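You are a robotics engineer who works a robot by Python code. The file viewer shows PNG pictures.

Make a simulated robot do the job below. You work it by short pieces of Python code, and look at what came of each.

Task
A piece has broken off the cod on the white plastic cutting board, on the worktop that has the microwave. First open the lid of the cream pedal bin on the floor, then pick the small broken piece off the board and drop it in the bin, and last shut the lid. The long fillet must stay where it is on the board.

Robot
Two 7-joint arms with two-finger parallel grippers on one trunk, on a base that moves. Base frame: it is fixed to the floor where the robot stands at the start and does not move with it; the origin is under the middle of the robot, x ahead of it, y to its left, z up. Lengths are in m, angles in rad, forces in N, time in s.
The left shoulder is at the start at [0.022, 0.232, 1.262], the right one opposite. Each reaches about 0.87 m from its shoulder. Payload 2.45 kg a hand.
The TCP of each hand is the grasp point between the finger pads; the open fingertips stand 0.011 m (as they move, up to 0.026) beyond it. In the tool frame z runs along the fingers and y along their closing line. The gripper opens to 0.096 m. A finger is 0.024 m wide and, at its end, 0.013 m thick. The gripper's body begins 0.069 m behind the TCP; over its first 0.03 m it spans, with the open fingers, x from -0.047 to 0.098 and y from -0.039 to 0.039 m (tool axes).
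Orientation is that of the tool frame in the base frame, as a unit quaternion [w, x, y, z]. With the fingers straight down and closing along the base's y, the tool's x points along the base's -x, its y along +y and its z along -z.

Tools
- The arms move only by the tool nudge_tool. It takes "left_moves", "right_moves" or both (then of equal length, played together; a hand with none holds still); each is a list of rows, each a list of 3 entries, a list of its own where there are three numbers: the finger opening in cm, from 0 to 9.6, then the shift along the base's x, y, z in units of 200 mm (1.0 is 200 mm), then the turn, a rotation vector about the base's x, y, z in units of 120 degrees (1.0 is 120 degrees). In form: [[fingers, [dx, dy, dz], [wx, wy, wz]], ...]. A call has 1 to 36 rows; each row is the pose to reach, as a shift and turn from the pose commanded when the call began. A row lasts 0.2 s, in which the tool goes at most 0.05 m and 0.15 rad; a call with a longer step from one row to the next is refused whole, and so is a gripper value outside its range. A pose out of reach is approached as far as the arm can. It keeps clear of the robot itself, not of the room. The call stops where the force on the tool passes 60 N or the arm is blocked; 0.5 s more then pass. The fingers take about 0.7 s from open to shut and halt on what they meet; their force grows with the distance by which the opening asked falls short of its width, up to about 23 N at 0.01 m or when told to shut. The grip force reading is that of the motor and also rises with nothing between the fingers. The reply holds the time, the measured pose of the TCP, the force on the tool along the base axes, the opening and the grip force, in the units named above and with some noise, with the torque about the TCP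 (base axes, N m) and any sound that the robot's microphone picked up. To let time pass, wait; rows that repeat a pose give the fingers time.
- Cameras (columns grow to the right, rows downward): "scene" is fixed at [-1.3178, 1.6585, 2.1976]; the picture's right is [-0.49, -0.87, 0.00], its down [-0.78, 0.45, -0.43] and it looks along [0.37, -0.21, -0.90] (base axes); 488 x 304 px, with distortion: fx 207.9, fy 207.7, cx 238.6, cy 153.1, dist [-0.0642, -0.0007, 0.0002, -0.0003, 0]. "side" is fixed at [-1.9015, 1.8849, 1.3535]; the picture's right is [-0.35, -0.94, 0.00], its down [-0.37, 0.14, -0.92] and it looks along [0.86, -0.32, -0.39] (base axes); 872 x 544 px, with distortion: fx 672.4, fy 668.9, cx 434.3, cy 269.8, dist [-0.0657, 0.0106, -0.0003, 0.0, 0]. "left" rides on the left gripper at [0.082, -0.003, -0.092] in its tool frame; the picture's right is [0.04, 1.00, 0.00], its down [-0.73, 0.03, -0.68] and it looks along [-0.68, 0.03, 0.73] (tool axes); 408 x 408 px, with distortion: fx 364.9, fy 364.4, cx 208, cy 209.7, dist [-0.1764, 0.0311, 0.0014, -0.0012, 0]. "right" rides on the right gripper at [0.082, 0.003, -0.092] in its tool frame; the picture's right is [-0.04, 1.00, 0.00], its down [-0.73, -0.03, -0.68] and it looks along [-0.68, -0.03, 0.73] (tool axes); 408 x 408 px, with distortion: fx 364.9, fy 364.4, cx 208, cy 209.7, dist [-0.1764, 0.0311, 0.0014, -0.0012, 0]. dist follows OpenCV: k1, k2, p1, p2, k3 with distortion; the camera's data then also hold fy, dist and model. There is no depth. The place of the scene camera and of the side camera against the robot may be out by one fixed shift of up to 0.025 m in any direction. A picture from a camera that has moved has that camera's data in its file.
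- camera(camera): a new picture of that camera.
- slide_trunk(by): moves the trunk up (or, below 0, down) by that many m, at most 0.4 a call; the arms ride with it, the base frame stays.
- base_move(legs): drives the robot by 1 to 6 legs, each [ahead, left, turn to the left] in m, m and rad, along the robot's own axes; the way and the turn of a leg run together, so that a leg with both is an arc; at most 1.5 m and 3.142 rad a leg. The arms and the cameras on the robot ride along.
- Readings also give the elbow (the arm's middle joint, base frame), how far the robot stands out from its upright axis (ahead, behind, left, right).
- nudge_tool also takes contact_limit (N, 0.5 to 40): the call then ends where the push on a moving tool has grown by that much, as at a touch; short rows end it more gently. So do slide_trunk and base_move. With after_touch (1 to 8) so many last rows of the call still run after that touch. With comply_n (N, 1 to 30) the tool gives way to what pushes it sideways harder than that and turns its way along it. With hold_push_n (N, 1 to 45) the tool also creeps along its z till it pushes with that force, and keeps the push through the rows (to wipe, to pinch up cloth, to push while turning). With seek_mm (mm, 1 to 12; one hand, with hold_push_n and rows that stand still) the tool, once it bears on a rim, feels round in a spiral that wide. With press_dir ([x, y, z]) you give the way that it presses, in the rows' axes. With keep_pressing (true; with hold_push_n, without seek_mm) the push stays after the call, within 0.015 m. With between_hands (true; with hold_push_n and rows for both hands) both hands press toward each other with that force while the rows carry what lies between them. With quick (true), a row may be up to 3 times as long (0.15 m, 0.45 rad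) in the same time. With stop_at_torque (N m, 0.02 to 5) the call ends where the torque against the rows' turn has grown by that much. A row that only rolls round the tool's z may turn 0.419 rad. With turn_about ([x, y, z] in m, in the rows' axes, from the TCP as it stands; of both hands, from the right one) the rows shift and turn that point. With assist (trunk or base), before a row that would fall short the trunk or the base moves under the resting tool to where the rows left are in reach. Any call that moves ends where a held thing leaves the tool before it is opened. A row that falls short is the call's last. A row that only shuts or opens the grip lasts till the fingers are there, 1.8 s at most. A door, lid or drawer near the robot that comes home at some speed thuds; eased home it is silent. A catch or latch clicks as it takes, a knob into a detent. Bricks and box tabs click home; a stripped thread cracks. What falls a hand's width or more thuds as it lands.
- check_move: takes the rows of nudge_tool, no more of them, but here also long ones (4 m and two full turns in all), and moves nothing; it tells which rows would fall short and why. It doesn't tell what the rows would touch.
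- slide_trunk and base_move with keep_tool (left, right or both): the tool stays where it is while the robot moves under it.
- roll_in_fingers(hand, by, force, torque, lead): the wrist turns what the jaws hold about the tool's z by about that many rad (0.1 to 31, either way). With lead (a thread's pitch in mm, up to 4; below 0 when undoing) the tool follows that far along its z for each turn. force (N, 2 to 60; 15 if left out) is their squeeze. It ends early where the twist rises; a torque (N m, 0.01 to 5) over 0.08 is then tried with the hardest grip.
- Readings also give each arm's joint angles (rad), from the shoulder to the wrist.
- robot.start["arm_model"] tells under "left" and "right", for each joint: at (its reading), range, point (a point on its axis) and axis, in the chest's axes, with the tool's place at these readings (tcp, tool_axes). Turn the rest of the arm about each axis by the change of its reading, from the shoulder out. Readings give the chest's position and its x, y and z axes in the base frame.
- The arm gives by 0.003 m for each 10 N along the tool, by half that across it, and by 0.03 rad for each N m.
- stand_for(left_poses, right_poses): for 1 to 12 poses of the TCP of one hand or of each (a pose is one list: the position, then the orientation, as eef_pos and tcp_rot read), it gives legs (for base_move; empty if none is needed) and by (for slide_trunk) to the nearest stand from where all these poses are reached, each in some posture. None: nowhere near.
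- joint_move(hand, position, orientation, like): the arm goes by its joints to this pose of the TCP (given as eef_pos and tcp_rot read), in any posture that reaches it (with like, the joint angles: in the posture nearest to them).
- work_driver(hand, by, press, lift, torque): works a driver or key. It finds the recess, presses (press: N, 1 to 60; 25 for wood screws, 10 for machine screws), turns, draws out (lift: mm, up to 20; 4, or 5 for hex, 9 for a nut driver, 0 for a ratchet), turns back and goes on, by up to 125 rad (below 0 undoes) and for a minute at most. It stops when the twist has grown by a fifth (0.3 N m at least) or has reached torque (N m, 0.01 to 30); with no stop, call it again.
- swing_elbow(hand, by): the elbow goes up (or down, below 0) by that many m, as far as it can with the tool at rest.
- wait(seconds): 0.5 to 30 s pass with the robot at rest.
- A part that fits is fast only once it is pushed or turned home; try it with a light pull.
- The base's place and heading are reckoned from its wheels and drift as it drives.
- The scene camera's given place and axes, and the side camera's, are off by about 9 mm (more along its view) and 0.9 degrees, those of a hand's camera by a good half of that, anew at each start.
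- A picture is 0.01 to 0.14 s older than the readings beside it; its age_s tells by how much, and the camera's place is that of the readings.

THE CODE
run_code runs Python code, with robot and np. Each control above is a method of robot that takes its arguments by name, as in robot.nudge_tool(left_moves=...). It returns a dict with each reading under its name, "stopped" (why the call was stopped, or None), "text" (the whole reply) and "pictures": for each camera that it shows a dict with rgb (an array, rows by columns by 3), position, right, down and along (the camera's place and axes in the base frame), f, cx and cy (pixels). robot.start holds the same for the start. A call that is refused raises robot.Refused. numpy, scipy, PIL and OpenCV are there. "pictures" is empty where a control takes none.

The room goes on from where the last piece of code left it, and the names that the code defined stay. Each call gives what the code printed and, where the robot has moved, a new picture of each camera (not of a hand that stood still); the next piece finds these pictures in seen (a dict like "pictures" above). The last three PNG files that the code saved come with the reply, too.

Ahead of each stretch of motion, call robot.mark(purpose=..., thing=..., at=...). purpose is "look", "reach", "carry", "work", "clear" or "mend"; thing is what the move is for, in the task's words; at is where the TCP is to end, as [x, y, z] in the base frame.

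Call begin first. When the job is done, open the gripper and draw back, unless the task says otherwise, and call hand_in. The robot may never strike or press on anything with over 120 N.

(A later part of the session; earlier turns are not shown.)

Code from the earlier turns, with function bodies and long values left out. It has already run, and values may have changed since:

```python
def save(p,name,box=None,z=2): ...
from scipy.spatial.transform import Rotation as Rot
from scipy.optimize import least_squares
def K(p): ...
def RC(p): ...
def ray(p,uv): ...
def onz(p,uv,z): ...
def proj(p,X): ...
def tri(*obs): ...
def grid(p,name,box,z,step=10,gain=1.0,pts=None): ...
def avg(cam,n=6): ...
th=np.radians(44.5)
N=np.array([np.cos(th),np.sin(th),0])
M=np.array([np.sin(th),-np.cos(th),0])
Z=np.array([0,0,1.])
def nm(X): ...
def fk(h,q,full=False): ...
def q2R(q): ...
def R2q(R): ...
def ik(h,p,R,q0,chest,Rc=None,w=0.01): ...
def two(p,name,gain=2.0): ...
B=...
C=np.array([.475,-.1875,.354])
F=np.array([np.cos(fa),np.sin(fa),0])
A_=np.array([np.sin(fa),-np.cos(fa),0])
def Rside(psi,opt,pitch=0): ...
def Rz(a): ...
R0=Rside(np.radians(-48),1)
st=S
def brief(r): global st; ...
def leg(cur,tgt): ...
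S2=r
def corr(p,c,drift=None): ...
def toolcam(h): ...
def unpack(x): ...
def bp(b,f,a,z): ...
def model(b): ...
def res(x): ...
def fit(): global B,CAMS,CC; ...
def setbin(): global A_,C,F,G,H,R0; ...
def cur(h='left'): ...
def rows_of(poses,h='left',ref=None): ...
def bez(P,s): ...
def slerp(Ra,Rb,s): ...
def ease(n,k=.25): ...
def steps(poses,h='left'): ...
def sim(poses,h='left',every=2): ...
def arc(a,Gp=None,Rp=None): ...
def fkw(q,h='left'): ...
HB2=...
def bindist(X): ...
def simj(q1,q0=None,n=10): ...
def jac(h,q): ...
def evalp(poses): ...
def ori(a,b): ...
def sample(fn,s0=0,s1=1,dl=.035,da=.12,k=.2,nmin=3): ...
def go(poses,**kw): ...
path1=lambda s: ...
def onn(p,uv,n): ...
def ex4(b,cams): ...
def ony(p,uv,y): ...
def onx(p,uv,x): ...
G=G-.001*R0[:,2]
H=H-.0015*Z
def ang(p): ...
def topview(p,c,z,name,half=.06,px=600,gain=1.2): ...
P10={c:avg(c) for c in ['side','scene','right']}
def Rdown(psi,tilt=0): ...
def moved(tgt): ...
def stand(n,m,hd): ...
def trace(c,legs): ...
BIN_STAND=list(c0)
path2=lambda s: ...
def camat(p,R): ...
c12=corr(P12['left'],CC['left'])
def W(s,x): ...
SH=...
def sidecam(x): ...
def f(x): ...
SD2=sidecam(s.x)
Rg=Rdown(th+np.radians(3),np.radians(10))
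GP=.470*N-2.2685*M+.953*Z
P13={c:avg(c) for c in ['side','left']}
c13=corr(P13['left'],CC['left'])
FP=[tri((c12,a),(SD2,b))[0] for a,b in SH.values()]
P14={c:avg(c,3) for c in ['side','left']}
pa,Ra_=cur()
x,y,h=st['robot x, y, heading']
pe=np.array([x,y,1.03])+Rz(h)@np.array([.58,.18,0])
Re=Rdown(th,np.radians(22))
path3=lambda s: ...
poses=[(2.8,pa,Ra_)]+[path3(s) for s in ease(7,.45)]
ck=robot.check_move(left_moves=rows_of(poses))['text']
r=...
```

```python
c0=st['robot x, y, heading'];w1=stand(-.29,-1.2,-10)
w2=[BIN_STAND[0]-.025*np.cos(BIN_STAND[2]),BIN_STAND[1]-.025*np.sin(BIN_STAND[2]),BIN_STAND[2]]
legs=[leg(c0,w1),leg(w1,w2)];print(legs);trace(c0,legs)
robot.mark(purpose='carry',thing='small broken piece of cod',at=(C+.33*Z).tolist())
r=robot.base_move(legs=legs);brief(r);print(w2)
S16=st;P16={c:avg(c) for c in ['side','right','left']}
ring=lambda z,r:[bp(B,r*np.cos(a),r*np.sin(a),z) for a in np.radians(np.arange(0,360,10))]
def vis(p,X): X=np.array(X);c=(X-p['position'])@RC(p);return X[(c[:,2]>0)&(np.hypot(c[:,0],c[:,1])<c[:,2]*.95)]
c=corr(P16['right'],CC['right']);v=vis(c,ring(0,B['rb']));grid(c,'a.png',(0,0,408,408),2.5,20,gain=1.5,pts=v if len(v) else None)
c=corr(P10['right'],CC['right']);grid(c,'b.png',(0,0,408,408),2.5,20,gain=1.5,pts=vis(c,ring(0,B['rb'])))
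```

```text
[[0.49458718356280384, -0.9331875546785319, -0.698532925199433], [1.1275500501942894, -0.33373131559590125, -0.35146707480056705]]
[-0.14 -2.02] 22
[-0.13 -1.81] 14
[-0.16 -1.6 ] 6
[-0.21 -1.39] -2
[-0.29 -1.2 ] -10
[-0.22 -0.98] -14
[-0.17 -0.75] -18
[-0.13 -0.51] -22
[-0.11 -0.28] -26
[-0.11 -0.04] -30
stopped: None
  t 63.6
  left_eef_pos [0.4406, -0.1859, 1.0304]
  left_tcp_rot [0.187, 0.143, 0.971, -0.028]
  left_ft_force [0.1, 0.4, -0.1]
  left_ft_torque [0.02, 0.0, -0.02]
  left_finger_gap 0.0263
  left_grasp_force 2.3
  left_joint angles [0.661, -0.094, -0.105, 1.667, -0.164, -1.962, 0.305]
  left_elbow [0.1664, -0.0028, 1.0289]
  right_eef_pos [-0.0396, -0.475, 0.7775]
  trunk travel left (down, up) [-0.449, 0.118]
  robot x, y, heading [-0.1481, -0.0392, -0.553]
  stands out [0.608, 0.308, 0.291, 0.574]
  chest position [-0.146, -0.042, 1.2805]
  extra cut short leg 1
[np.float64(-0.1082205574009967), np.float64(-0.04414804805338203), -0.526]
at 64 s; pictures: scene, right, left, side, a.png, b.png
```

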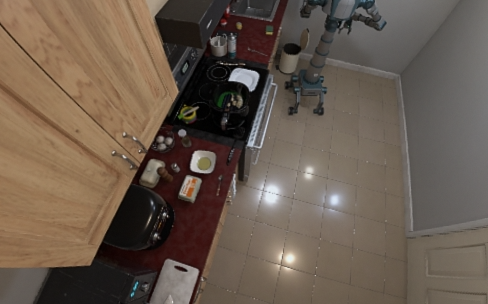

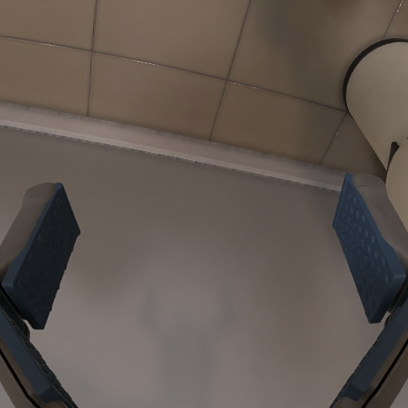

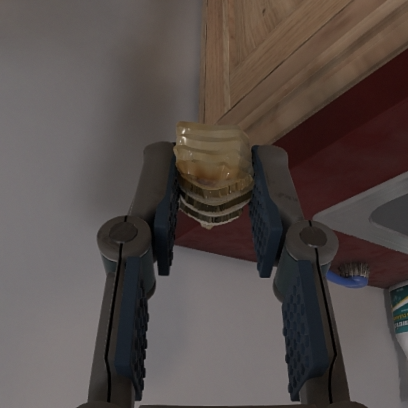

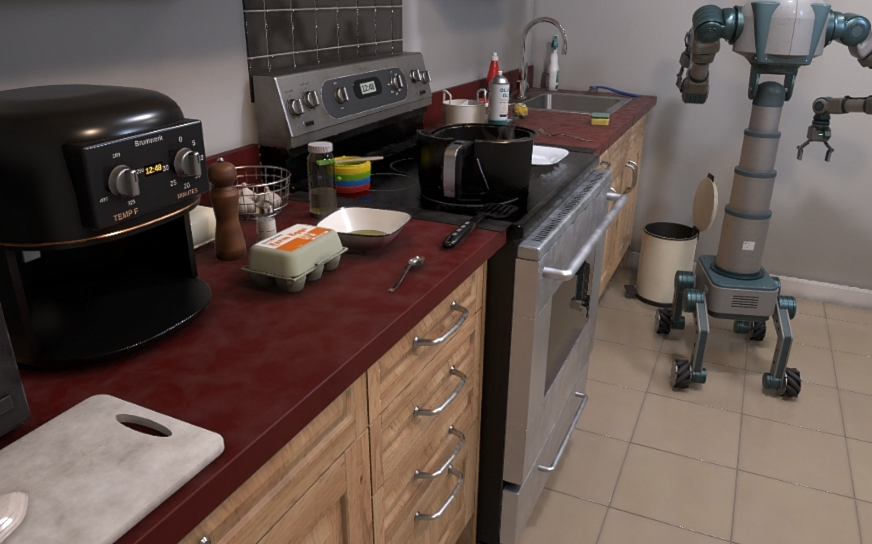

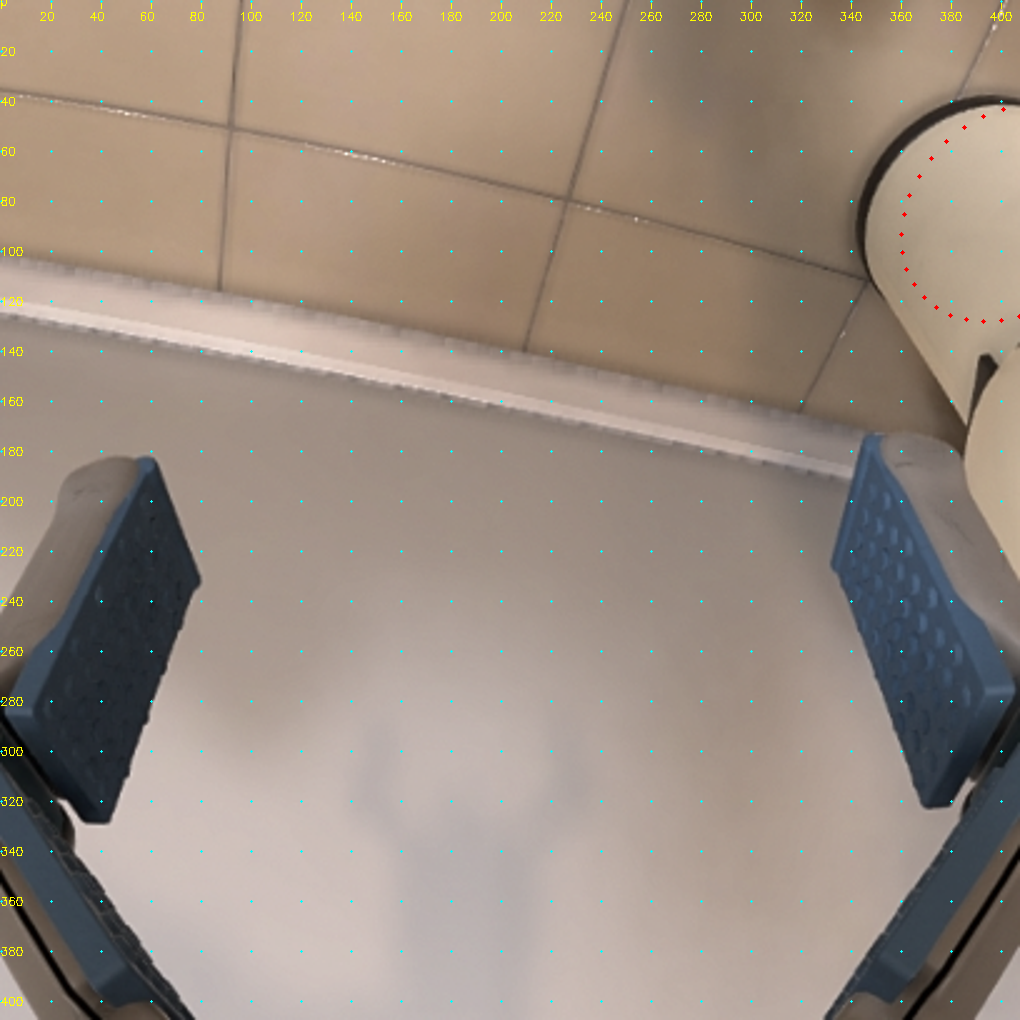

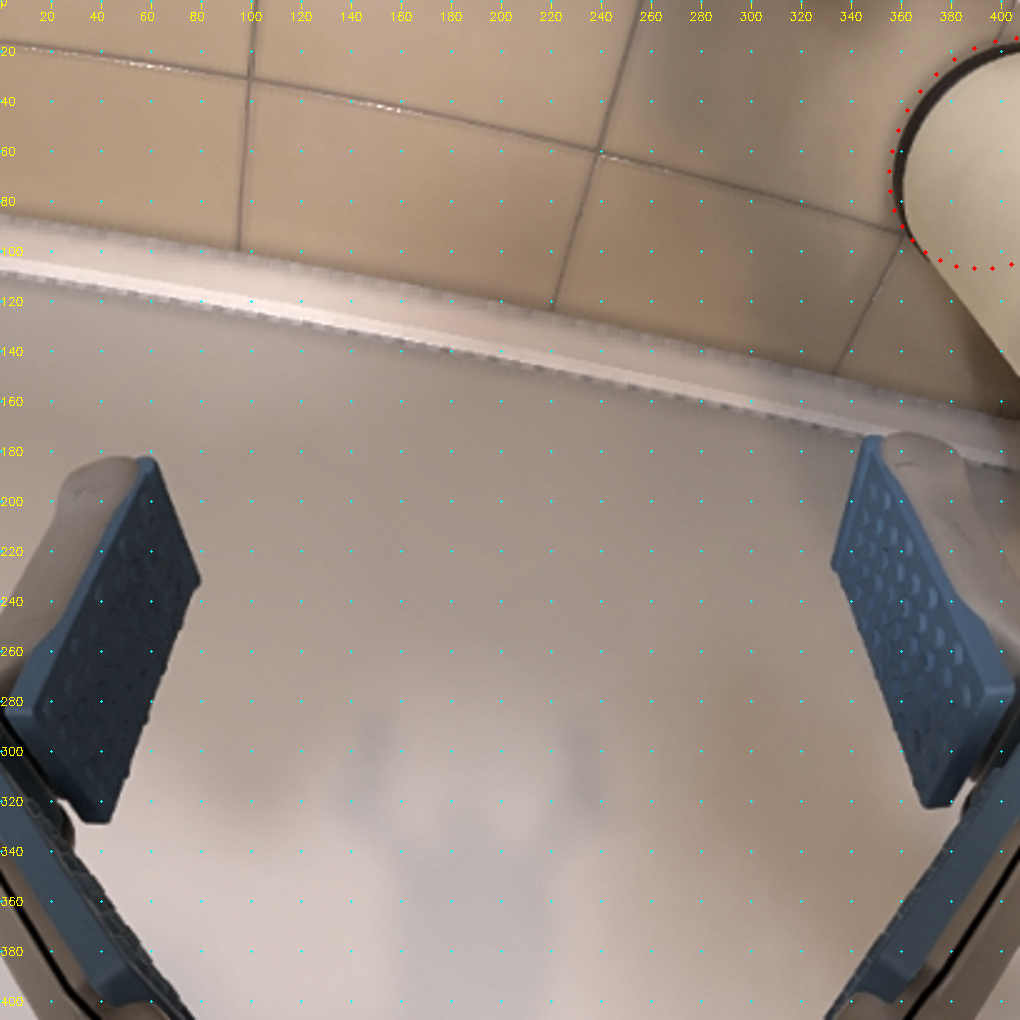

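```python
co=corr(P10['right'],CC['right']);cn=corr(P16['right'],CC['right'])
uo=[(100,31),(238.7,60.5),(361,92.3),(95,99),(220.5,123.5),(333.5,148.5)];un=[(92,50.6),(226.6,79.8),(346.5,111.3),(87.7,116),(209.5,140),(320,164)]
Xo=np.array([onz(co,u,0) for u in uo]);Xn=np.array([onz(cn,u,0) for u in un])
s=least_squares(lambda x:((Xo-C)@Rz(x[2]).T+C+[x[0],x[1],0]-Xn)[:,:2].ravel(),np.zeros(3));print(s.x,s.fun.round(4))
B0=dict(B);C0=C.copy();H0=H.copy();G0=G.copy();R00=R0.copy();F0=F.copy();A0=A_.copy()
def setdrift(x):
    global C,H,G,R0,F,A_,B,DR
    DR=np.array(x);D=Rz(x[2]);T=lambda p:D@(p-C0)+C0+[x[0],x[1],0]
    C,H,G,R0,F,A_=T(C0),T(H0),T(G0),D@R00,D@F0,D@A0;B=dict(B0);B.update(cx=C[0],cy=C[1],an=B0['an']+x[2])
setdrift(s.x);p,R=cur();print('bin',C,'hand f,a',(p-C)@F,(p-C)@A_,'cabinet n now',.415+nm([DR[0],DR[1],0])[0])
x,y,h=st['robot x, y, heading'];print('true stand',Rz(-DR[2])@(np.array([x,y,0])-C)+C0,h-DR[2],BIN_STAND)
# model of the lowered trunk here
D=Rz(h-S2['robot x, y, heading'][2]);chL=D@(np.array(S2['chest position'])-np.r_[S2['robot x, y, heading'][:2],0])+[x,y,0];RcL=D@np.array(S2['chest axes']).T
def truen(X): return (Rz(-DR[2])@(X-C)+C0)@N
q=np.array(st['left_joint angles']);q,e,J=ik('left',p-.4*Z,R,q,chL,RcL);print(q.round(2),e,truen(J[3]))
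Rd=Rdown(B['an']-np.pi/2,0);PD=C+.345*Z
for t in(.33,.66,1): q,e,J=ik('left',(p-.4*Z)*(1-t)+PD*t,slerp(R,Rd,t),q,chL,RcL);print(q.round(2),round(e,3),truen(J[3]).round(3))
po,Ro=arc(95);po=po-.06*Ro[:,2]
for t in(.25,.5,.75,1): q,e,J=ik('left',bez([PD,PD+.25*Z-.05*A_,po],t),slerp(Rd,Ro,t),q,chL,RcL);print(q.round(2),round(e,3),truen(J[3]).round(3))
for a in(95,80,60,40,20,0): q,e,J=ik('left',*arc(a),q,chL,RcL);print(a,q.round(2),round(e,3),nm(Rz(-DR[2])@(J[3]-C)+C0).round(3))
```

```text
[-0.0367 -0.0408 -0.0325] [ 0.0006 -0.0006  0.0012 -0.0003 -0.0012  0.0009 -0.0013  0.0005 -0.0002
 -0.0002  0.0009 -0.0004]
bin [ 0.429  -0.2269  0.    ] hand f,a 0.042127392798991074 -0.006176906244435667 cabinet n now 0.3602310020122346
true stand [-0.1172 -0.0173  0.    ] -0.5204636455843755 [-0.0866, -0.0567, -0.526]
[ 0.91 -0.38  0.07  2.04 -0.54 -1.99 -0.05] 0.012277064026211067 0.07806415781250067
[ 0.84 -0.38  0.11  1.86 -0.48 -1.89 -0.03] 0.0 0.074
[ 0.82 -0.36  0.16  1.59 -0.42 -1.74  0.01] 0.0 0.08
[ 0.88 -0.31  0.22  1.2  -0.37 -1.56  0.06] 0.0 0.103
[ 0.65 -0.38  0.02  1.78 -0.43 -1.64  0.01] 0.0 0.056
[ 0.51 -0.38 -0.24  2.08 -0.55 -1.56  0.08] 0.0 0.037
[ 0.4  -0.35 -0.51  2.18 -0.77 -1.37  0.23] 0.0 0.029
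[ 0.38 -0.3  -0.76  2.08 -1.09 -1.18  0.53] 0.0 0.036
95 [ 0.49 -0.29 -0.64  1.94 -0.99 -1.11  0.56] 0.0 [0.052 0.04  0.551]
80 [ 0.41 -0.16 -0.5   2.15 -0.71 -1.02  0.62] 0.0 [0.09  0.002 0.537]
60 [ 0.28  0.05 -0.26  2.24 -0.3  -0.79  0.82] 0.0 [ 0.153 -0.06   0.532]
40 [ 0.15  0.23 -0.09  2.09  0.05 -0.4   1.05] 0.0 [ 0.21  -0.115  0.547]
20 [ 0.15  0.4  -0.13  1.74  0.27  0.09  1.3 ] 0.001 [ 0.26  -0.125  0.563]
0 [ 0.32  0.41 -0.31  1.22  0.3   0.6   1.66] 0.001 [ 0.274 -0.075  0.555]
at 64 s; pictures: none, as the robot has not moved
```

```python
pa,Ra_=cur();pe=C+.01*F+.735*Z
poses=sample(lambda s:(2.8,pa+(pe-pa)*s,slerp(Ra_,Rd,s)),dl=.035,k=.3)
ck=robot.check_move(left_moves=rows_of(poses))['text'];print(ck)
if 'every row' in ck:
    robot.mark(purpose='carry',thing='small broken piece of cod',at=(pe-.4*Z).tolist())
    r=go(poses)
    S17=st;P17={c:avg(c,4) for c in ['left']}
    c=corr(P17['left'],CC['left']);grid(c,'a.png',(0,0,408,408),2.5,20,gain=1.5,pts=vis(c,ring(B['zl'],B['r'])))
```

```text
left hand would fall short: row 12 (row 12: the arm is stretched; short by 0.004 m and 0.0 rad; the last pose is in reach with the trunk moved by -0.1 m; with assist the robot looks for a place from which the rows are in reach)
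at 64 s; pictures: scene, side
```

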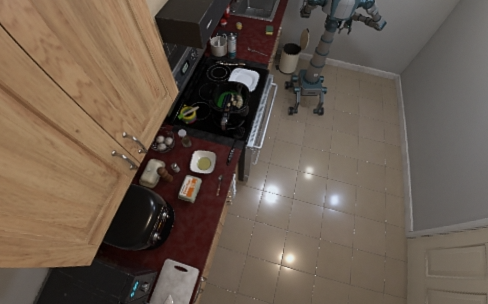

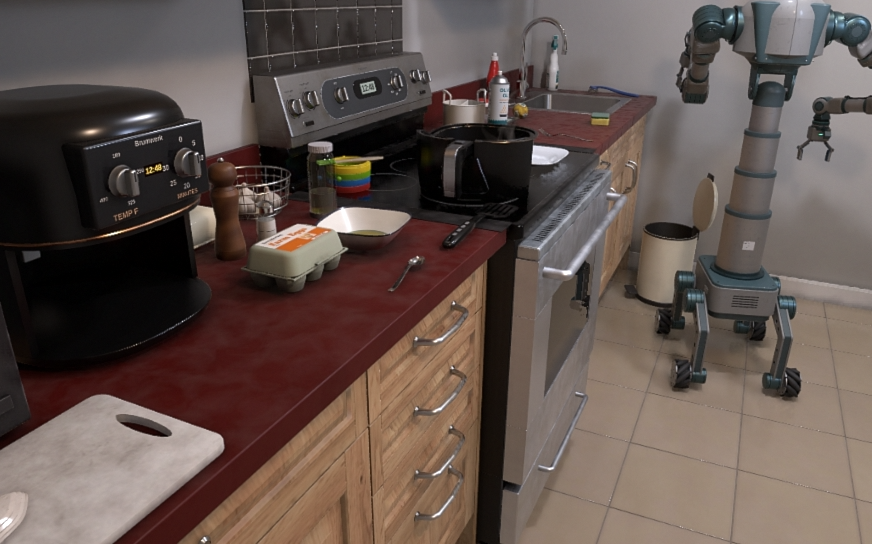

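```python
Rd=Rdown(B['an']-np.pi/2,np.radians(12));pe=C+.01*F-.01*A_+.755*Z
poses=sample(lambda s:(2.8,pa+(pe-pa)*s,slerp(Ra_,Rd,s)),dl=.035,k=.3);sim(poses,every=4)
ck=robot.check_move(left_moves=rows_of(poses))['text'];print(ck)
if 'every row' in ck:
    robot.mark(purpose='carry',thing='small broken piece of cod',at=(pe-.4*Z).tolist())
    r=go(poses)
    S17=st;P17={c:avg(c,4) for c in ['left']}
    c=corr(P17['left'],CC['left']);v=vis(c,ring(B['zl'],B['r']));grid(c,'a.png',(0,0,408,408),2.5,20,gain=1.5,pts=v if len(v) else None)
```

```text
0 [ 0.44  -0.187  1.022] [ 0.65 -0.1  -0.11  1.64 -0.16 -1.94  0.31] 0.0 elb [ 0.17 -0.    1.03] n 0.12 wr n 0.15 hand n 0.245 r 0.006
4 [ 0.433 -0.198  0.909] [ 0.54 -0.1  -0.11  1.46 -0.13 -1.71  0.31] 0.0 elb [0.14 0.01 1.  ] n 0.11 wr n 0.14 hand n 0.232 r 0.011
8 [ 0.426 -0.211  0.782] [ 0.54 -0.1  -0.12  1.07 -0.09 -1.39  0.3 ] 0.0 elb [0.14 0.01 1.  ] n 0.11 wr n 0.14 hand n 0.217 r 0.027
10 [ 0.424 -0.214  0.755] [ 0.56 -0.1  -0.12  0.94 -0.09 -1.31  0.29] 0.0 elb [0.15 0.01 1.01] n 0.11 wr n 0.14 hand n 0.214 r 0.03
every row is in reach
stopped: None
  t 66.2
  left_eef_pos [0.4231, -0.2158, 0.754]
  left_tcp_rot [0.103, 0.209, 0.972, -0.022]
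  left_ft_force [-0.9, 0.4, -1.1]
  left_ft_torque [0.01, -0.04, 0.0]
  left_finger_gap 0.0263
  left_grasp_force 3.1
  left_joint angles [0.552, -0.105, -0.113, 0.965, -0.091, -1.311, 0.293]
  left_elbow [0.1445, 0.0129, 1.0059]
  right_eef_pos [-0.0398, -0.475, 0.7775]
  trunk travel left (down, up) [-0.449, 0.118]
  robot x, y, heading [-0.1481, -0.0392, -0.553]
  stands out [0.612, 0.309, 0.291, 0.574]
  chest position [-0.1462, -0.0419, 1.2805]
  extra left joints allow a turn about the tool's z of [3.84, -2.618]
  err [-0.0009 -0.0021 -0.001 ] [-0.    -0.002 -0.002]
at 66 s; pictures: scene, left, side, a.png
```

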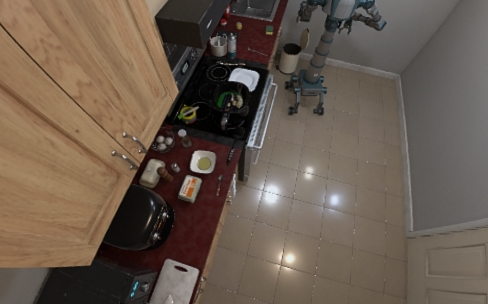

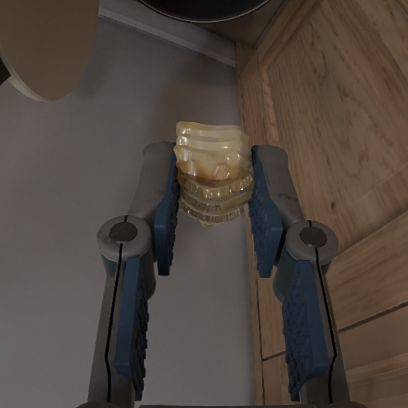

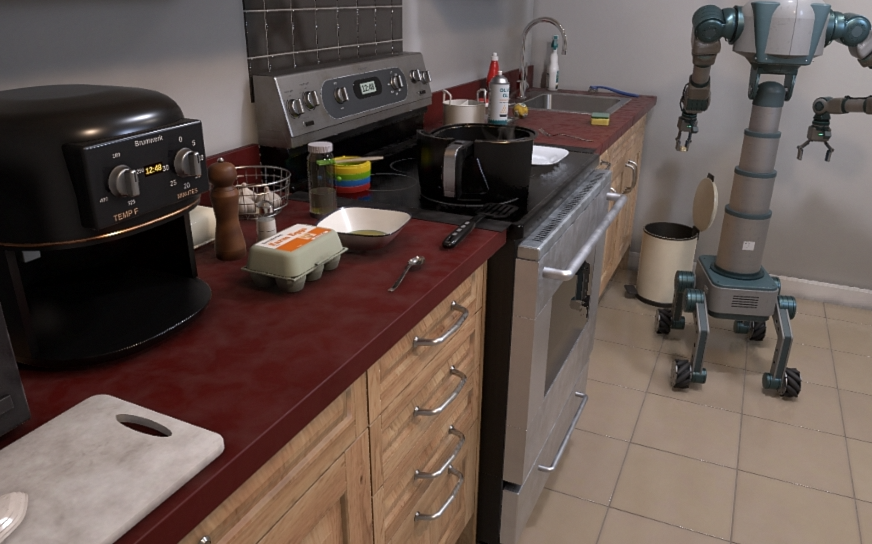

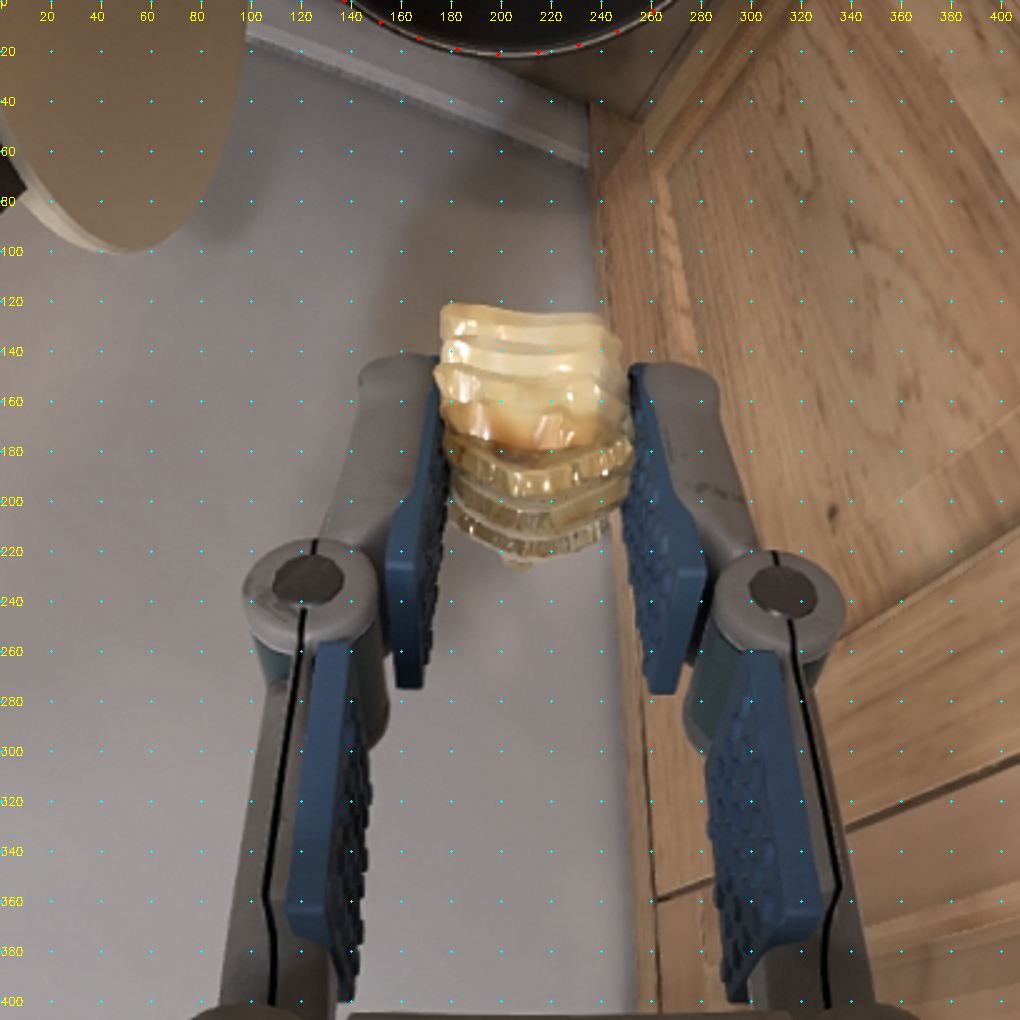

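```python
robot.mark(purpose='carry',thing='small broken piece of cod',at=(pe-.4*Z).tolist())
r=robot.slide_trunk(by=-0.4);brief(r)
S18=st;P18={c:avg(c,4) for c in ['left','side','right']}
p,R=cur();print((p-C)@F,(p-C)@A_)
c=corr(P18['left'],CC['left']);v=vis(c,ring(B['zl'],B['r']));grid(c,'a.png',(0,0,408,408),2.5,20,gain=1.8,pts=v if len(v) else None)
grid(P18['side'],'b.png',(615,140,745,315),5,gain=1.3)
```

```text
stopped: None
  t 71.8
  left_eef_pos [0.4238, -0.2142, 0.356]
  left_tcp_rot [0.102, 0.208, 0.973, -0.023]
  left_ft_force [-0.1, 0.1, -1.0]
  left_ft_torque [0.01, -0.03, 0.01]
  left_finger_gap 0.0263
  left_grasp_force 2.3
  left_joint angles [0.703, -0.119, -0.119, 1.466, -0.141, -1.499, 0.26]
  left_elbow [0.1366, 0.0066, 0.5475]
  right_eef_pos [-0.0388, -0.4756, 0.3788]
  trunk travel left (down, up) [-0.049, 0.518]
  robot x, y, heading [-0.1481, -0.0392, -0.553]
  stands out [0.612, 0.308, 0.293, 0.588]
  chest position [-0.0651, -0.091, 0.8796]
0.009431218758105254 -0.009930598172138717
at 72 s; pictures: scene, right, left, side, a.png, b.png
```

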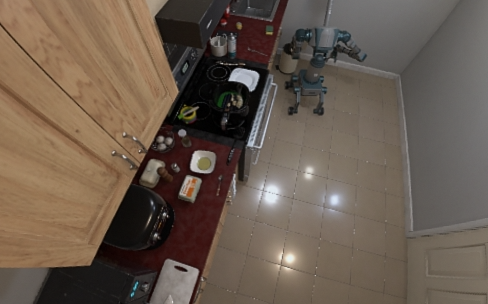

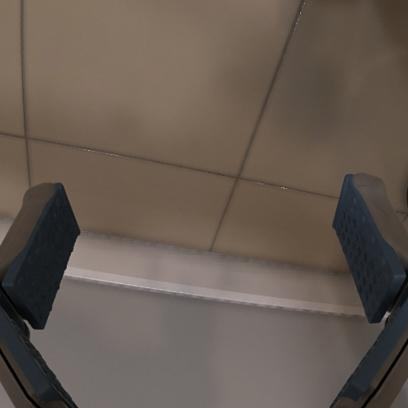

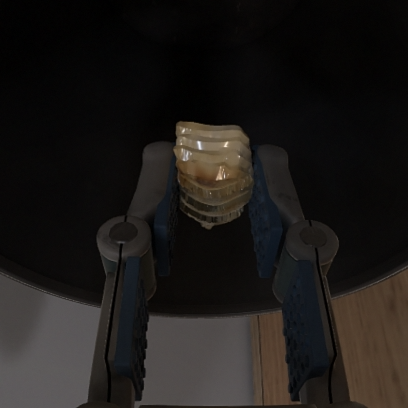

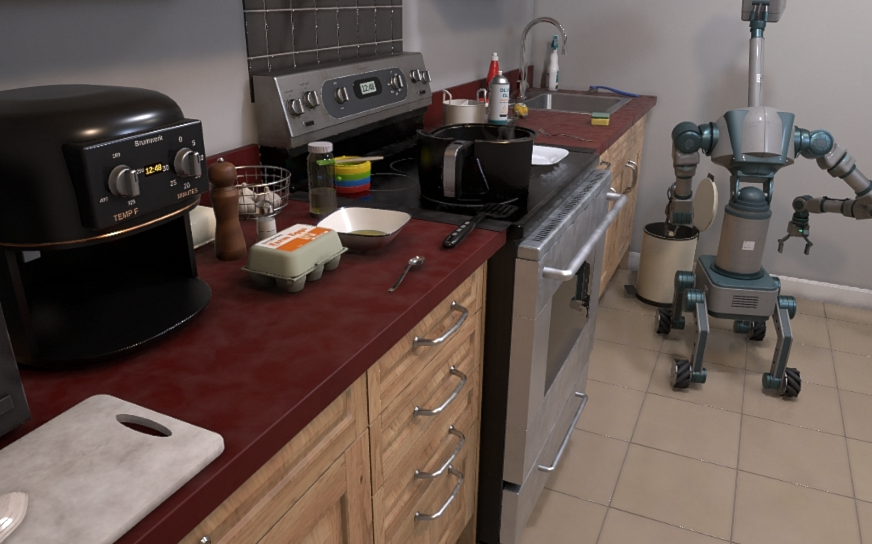

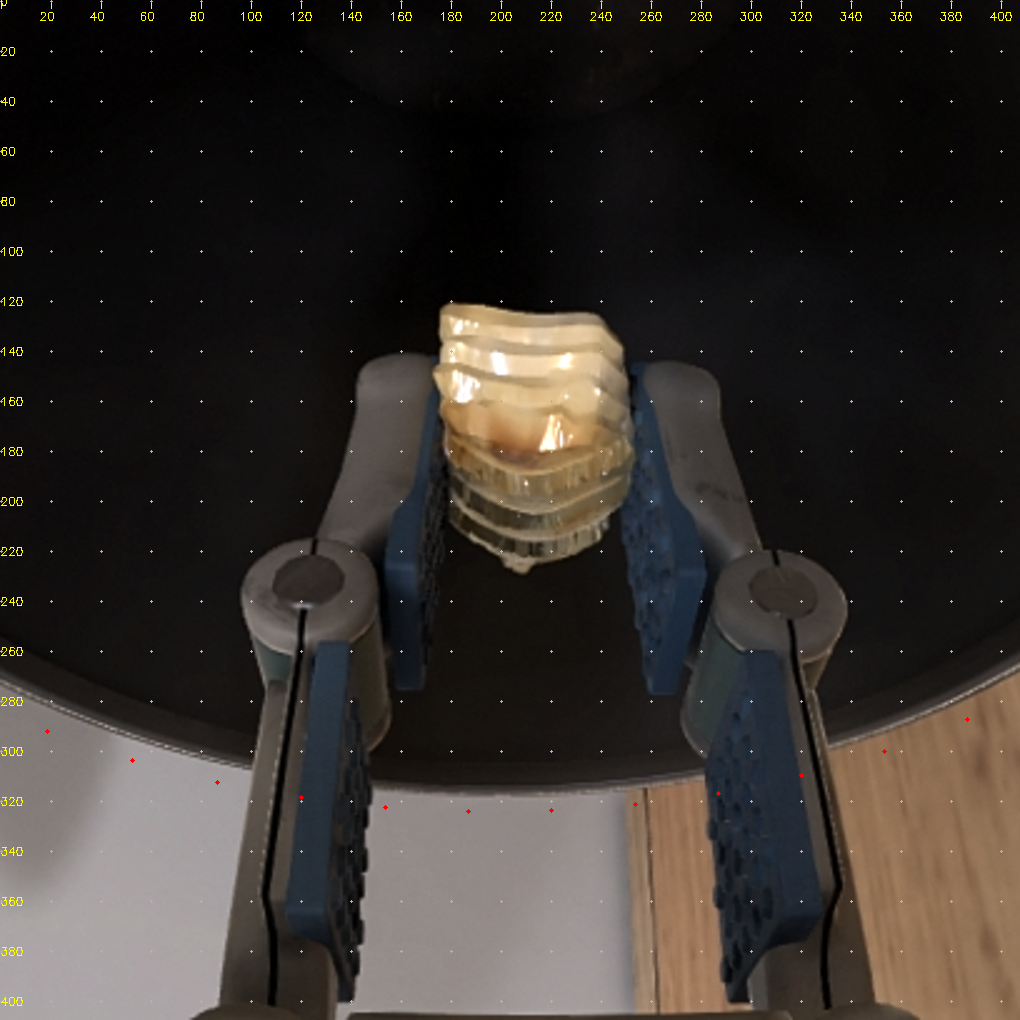

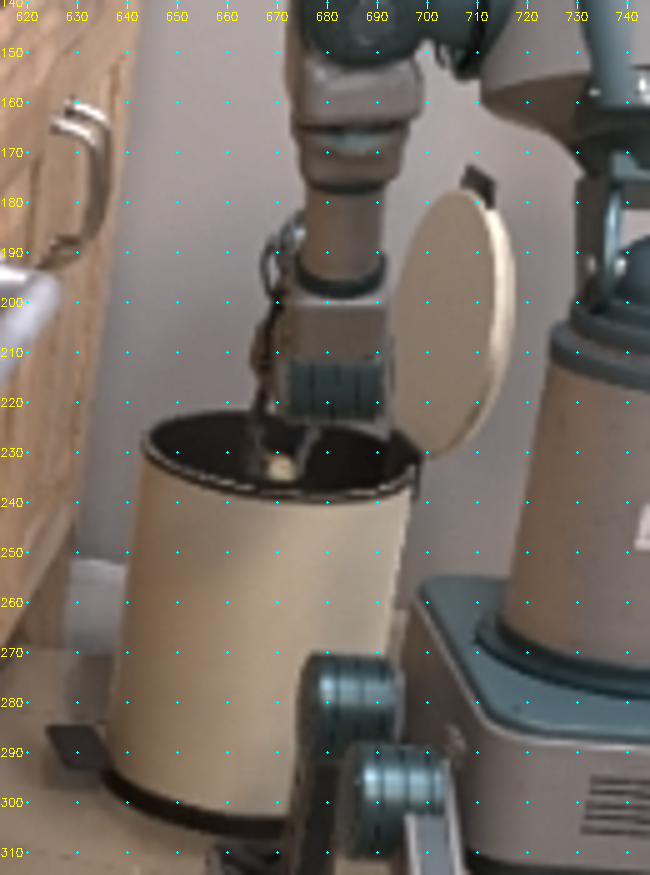

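```python
robot.mark(purpose='clear',thing='small broken piece of cod',at=cur()[0].tolist())
r=robot.nudge_tool(left_moves=[[6,[0,0,0],[0,0,0]]]);brief(r);print(r['text'][-300:])
S19=st;P19={c:avg(c,6) for c in ['left','side']}
grid(P19['left'],'a.png',(100,0,320,110),5,20,gain=5)
grid(P19['side'],'b.png',(615,140,745,330),5,gain=1.3)
```

```text
stopped: None
  t 73.3
  left_eef_pos [0.4228, -0.215, 0.3543]
  left_tcp_rot [0.103, 0.207, 0.973, -0.021]
  left_ft_force [0.8, 0.1, -0.2]
  left_ft_torque [0.0, 0.02, 0.01]
  left_finger_gap 0.0604
  left_grasp_force 0.0
  left_joint angles [0.707, -0.119, -0.119, 1.459, -0.143, -1.496, 0.262]
  left_elbow [0.1349, 0.0071, 0.5466]
  right_eef_pos [-0.0387, -0.4751, 0.3786]
  trunk travel left (down, up) [-0.049, 0.518]
  robot x, y, heading [-0.1482, -0.0391, -0.553]
  stands out [0.613, 0.308, 0.293, 0.588]
  chest position [-0.0652, -0.0909, 0.8795]
  extra left_mean force [0.21, -0.18, -0.17]
  extra right_mean force [-0.03, 0.1, 0.19]
  extra left joints allow a turn about the tool's z of [4.712, -1.047]
 tool's z of: [4.712, -1.047]
trunk travel left (down, up): [-0.049, 0.518]
robot x, y, heading: [-0.1482, -0.0391, -0.553]
stands out: [0.613, 0.308, 0.293, 0.588]
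chest position: [-0.0652, -0.0909, 0.8795]
chest axes: [[0.756, -0.4639, -0.4619], [0.5238, 0.8518, 0.0019], [0.3925, -0.2434, 0.8869]]
at 73 s; pictures: scene, left, side, a.png, b.png
```

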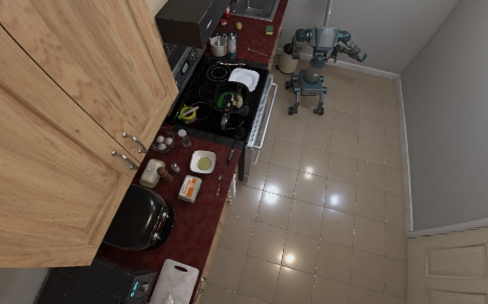

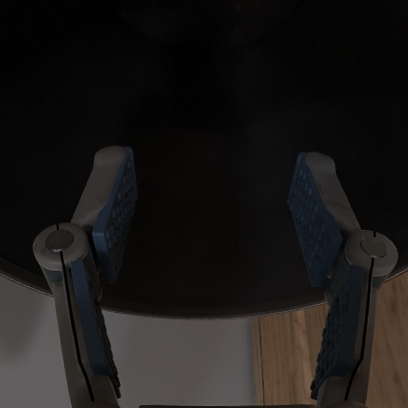

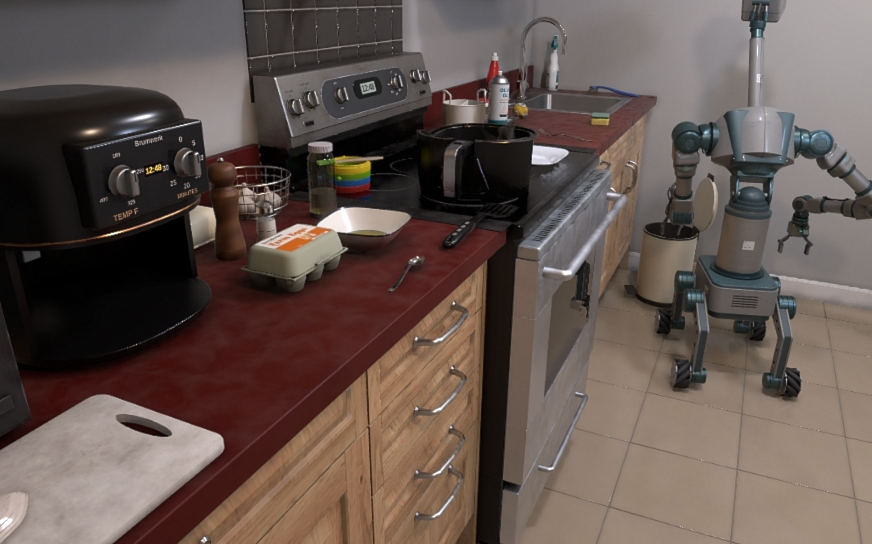

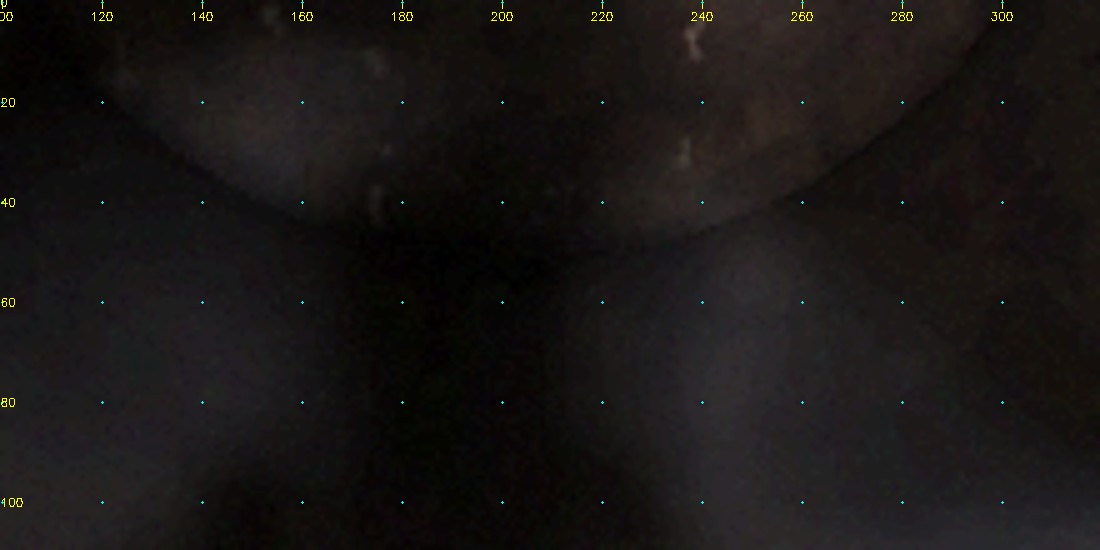

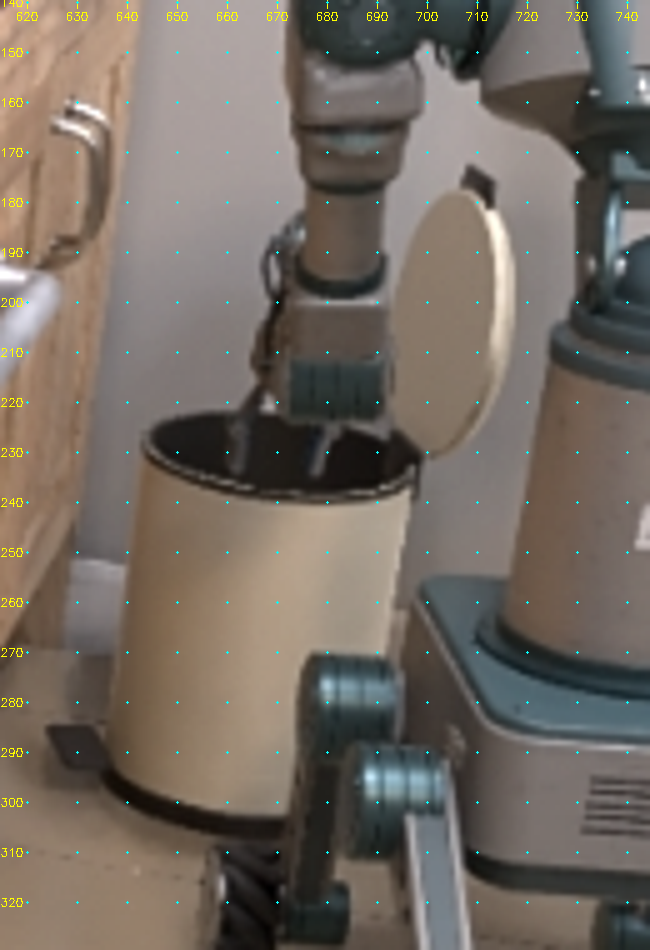

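```python
def liddist(X,a=94.5):
    Y=(X-H)@Rot.from_rotvec(A_*np.radians(a)).as_matrix()+H
    r=np.linalg.norm((Y-C)[:,:2],axis=1)-.125;z=np.abs(Y[:,2]-.365)-.016
    d=np.where((r>0)&(z>0),np.hypot(r,z),np.maximum(r,z))
    t=np.linalg.norm(np.maximum(0,np.c_[np.abs((Y-C)@F-.132)-.012,np.abs((Y-C)@A_)-.034,np.abs(Y[:,2]-.353)-.003]),axis=1)
    return min(d.min(),t.min())
pa,Ra_=cur();pg,Ro=arc(94.7);po=pg-.06*Ro[:,2]
path4=lambda s:(6-2*s,bez([pa,pa+.17*Z-.02*A_,po-.06*Ro[:,2]+.04*F,po],s),slerp(Ra_,Ro,s*s*(3-2*s)))
poses=sample(path4,dl=.035,da=.11,k=.25)
for g,p,R in poses: X=HB2@R.T+p;print(p.round(3),'lid',liddist(X).round(3),'low body',X[:18,2].min().round(3))
sim(poses,every=4)
ck=robot.check_move(left_moves=rows_of(poses+[(1,)+arc(a) for a in (94.7,80,60,40,20,0)]))['text'];print(ck)
if 'every row' in ck and min(liddist(HB2@R.T+p) for g,p,R in poses)>.02:
    robot.mark(purpose='reach',thing='lid of the cream pedal bin',at=pg.tolist())
    r=go(poses)
    S20=st;P20={c:avg(c,6) for c in ['left']}
    Ra=Rot.from_rotvec(A_*np.radians(94.7)).as_matrix();m=model(B)
    grid(corr(P20['left'],CC['left']),'a.png',(150,0,290,160),6,10,gain=1.5,pts=[H+Ra@(m['tn']-H),H+Ra@(bp(B,np.sqrt(B['r']**2-B['tw']**2),-B['tw'],B['tz'])-H)])
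```

```text
[ 0.422 -0.215  0.362] lid 0.064 low body 0.409
[ 0.419 -0.214  0.379] lid 0.064 low body 0.425
[ 0.413 -0.215  0.405] lid 0.063 low body 0.449
[ 0.404 -0.217  0.438] lid 0.06 low body 0.476
[ 0.391 -0.22   0.47 ] lid 0.054 low body 0.5
[ 0.377 -0.226  0.501] lid 0.046 low body 0.52
[ 0.361 -0.233  0.53 ] lid 0.035 low body 0.537
[ 0.345 -0.241  0.556] lid 0.023 low body 0.549
[ 0.33  -0.251  0.579] lid 0.01 low body 0.559
[ 0.316 -0.261  0.599] lid 0.014 low body 0.566
[ 0.303 -0.273  0.616] lid 0.031 low body 0.571
[ 0.292 -0.288  0.631] lid 0.046 low body 0.574
[ 0.286 -0.304  0.64 ] lid 0.056 low body 0.574
[ 0.288 -0.32   0.642] lid 0.06 low body 0.571
[ 0.291 -0.327  0.64 ] lid 0.06 low body 0.569
0 [ 0.422 -0.215  0.362] [ 0.71 -0.12 -0.12  1.47 -0.15 -1.51  0.26] 0.0 elb [0.14 0.01 0.55] n 0.1 wr n 0.13 hand n 0.212 r 0.032
4 [ 0.391 -0.22   0.47 ] [ 0.63 -0.15 -0.23  1.87 -0.25 -1.71  0.27] 0.0 elb [0.11 0.01 0.54] n 0.08 wr n 0.1 hand n 0.187 r 0.033
8 [ 0.33  -0.251  0.579] [ 0.51 -0.16 -0.56  2.2  -0.58 -1.64  0.39] 0.0 elb [0.07 0.02 0.54] n 0.06 wr n 0.0 hand n 0.124 r 0.058
12 [ 0.286 -0.304  0.64 ] [ 0.51 -0.14 -0.87  2.15 -0.97 -1.43  0.61] 0.0 elb [0.06 0.02 0.54] n 0.06 wr n -0.08 hand n 0.055 r 0.103
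14 [ 0.291 -0.327  0.64 ] [ 0.55 -0.16 -0.88  2.06 -1.   -1.38  0.66] 0.0 elb [0.07 0.01 0.54] n 0.06 wr n -0.1 hand n 0.042 r 0.108
every row is in reach
at 73 s; pictures: scene, side
```

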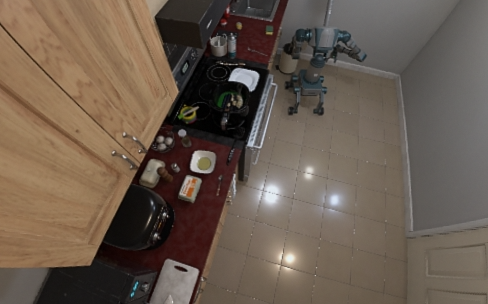

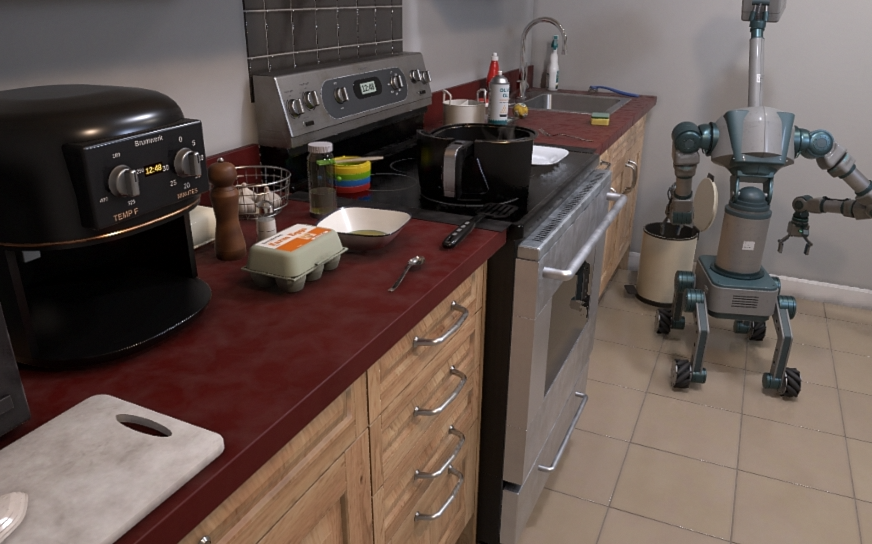

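```python
path4=lambda s:(6-2*min(1,2*s),bez([pa,pa+.21*Z-.03*A_,po-.06*Ro[:,2]+.065*F,po],s),slerp(Ra_,Ro,s*s*(3-2*s)))
poses=sample(path4,dl=.035,da=.11,k=.25)
dm=min(liddist(HB2@R.T+p) for g,p,R in poses);print(dm)
ck=robot.check_move(left_moves=rows_of(poses+[(1,)+arc(a) for a in (94.7,80,60,40,20,0)]))['text'];print(ck)
if 'every row' in ck and dm>.02:
    robot.mark(purpose='reach',thing='lid of the cream pedal bin',at=pg.tolist())
    r=go(poses)
    S20=st;P20={c:avg(c,6) for c in ['left']}
    Ra=Rot.from_rotvec(A_*np.radians(94.7)).as_matrix();m=model(B)
    grid(corr(P20['left'],CC['left']),'a.png',(150,0,290,160),6,10,gain=1.5,pts=[H+Ra@(m['tn']-H),H+Ra@(bp(B,np.sqrt(B['r']**2-B['tw']**2),-B['tw'],B['tz'])-H)])
```

```text
0.021043307595084184
every row is in reach
stopped: None
  t 76.9
  left_eef_pos [0.2912, -0.3285, 0.6406]
  left_tcp_rot [0.565, 0.198, 0.796, -0.088]
  left_ft_force [0.7, -0.4, 0.1]
  left_ft_torque [0.02, -0.04, 0.0]
  left_finger_gap 0.0406
  left_grasp_force 0.2
  left_joint angles [0.55, -0.157, -0.873, 2.079, -0.991, -1.389, 0.646]
  left_elbow [0.065, 0.0139, 0.5397]
  right_eef_pos [-0.039, -0.4761, 0.3775]
  trunk travel left (down, up) [-0.049, 0.518]
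  robot x, y, heading [-0.1482, -0.0391, -0.553]
  stands out [0.56, 0.308, 0.294, 0.589]
  chest position [-0.0657, -0.0912, 0.8804]
  extra left joints allow a turn about the tool's z of [4.363, -0.873]
  err [-0.     -0.0014  0.0005] [ 0.004  0.004 -0.007]
at 77 s; pictures: scene, left, side, a.png
```

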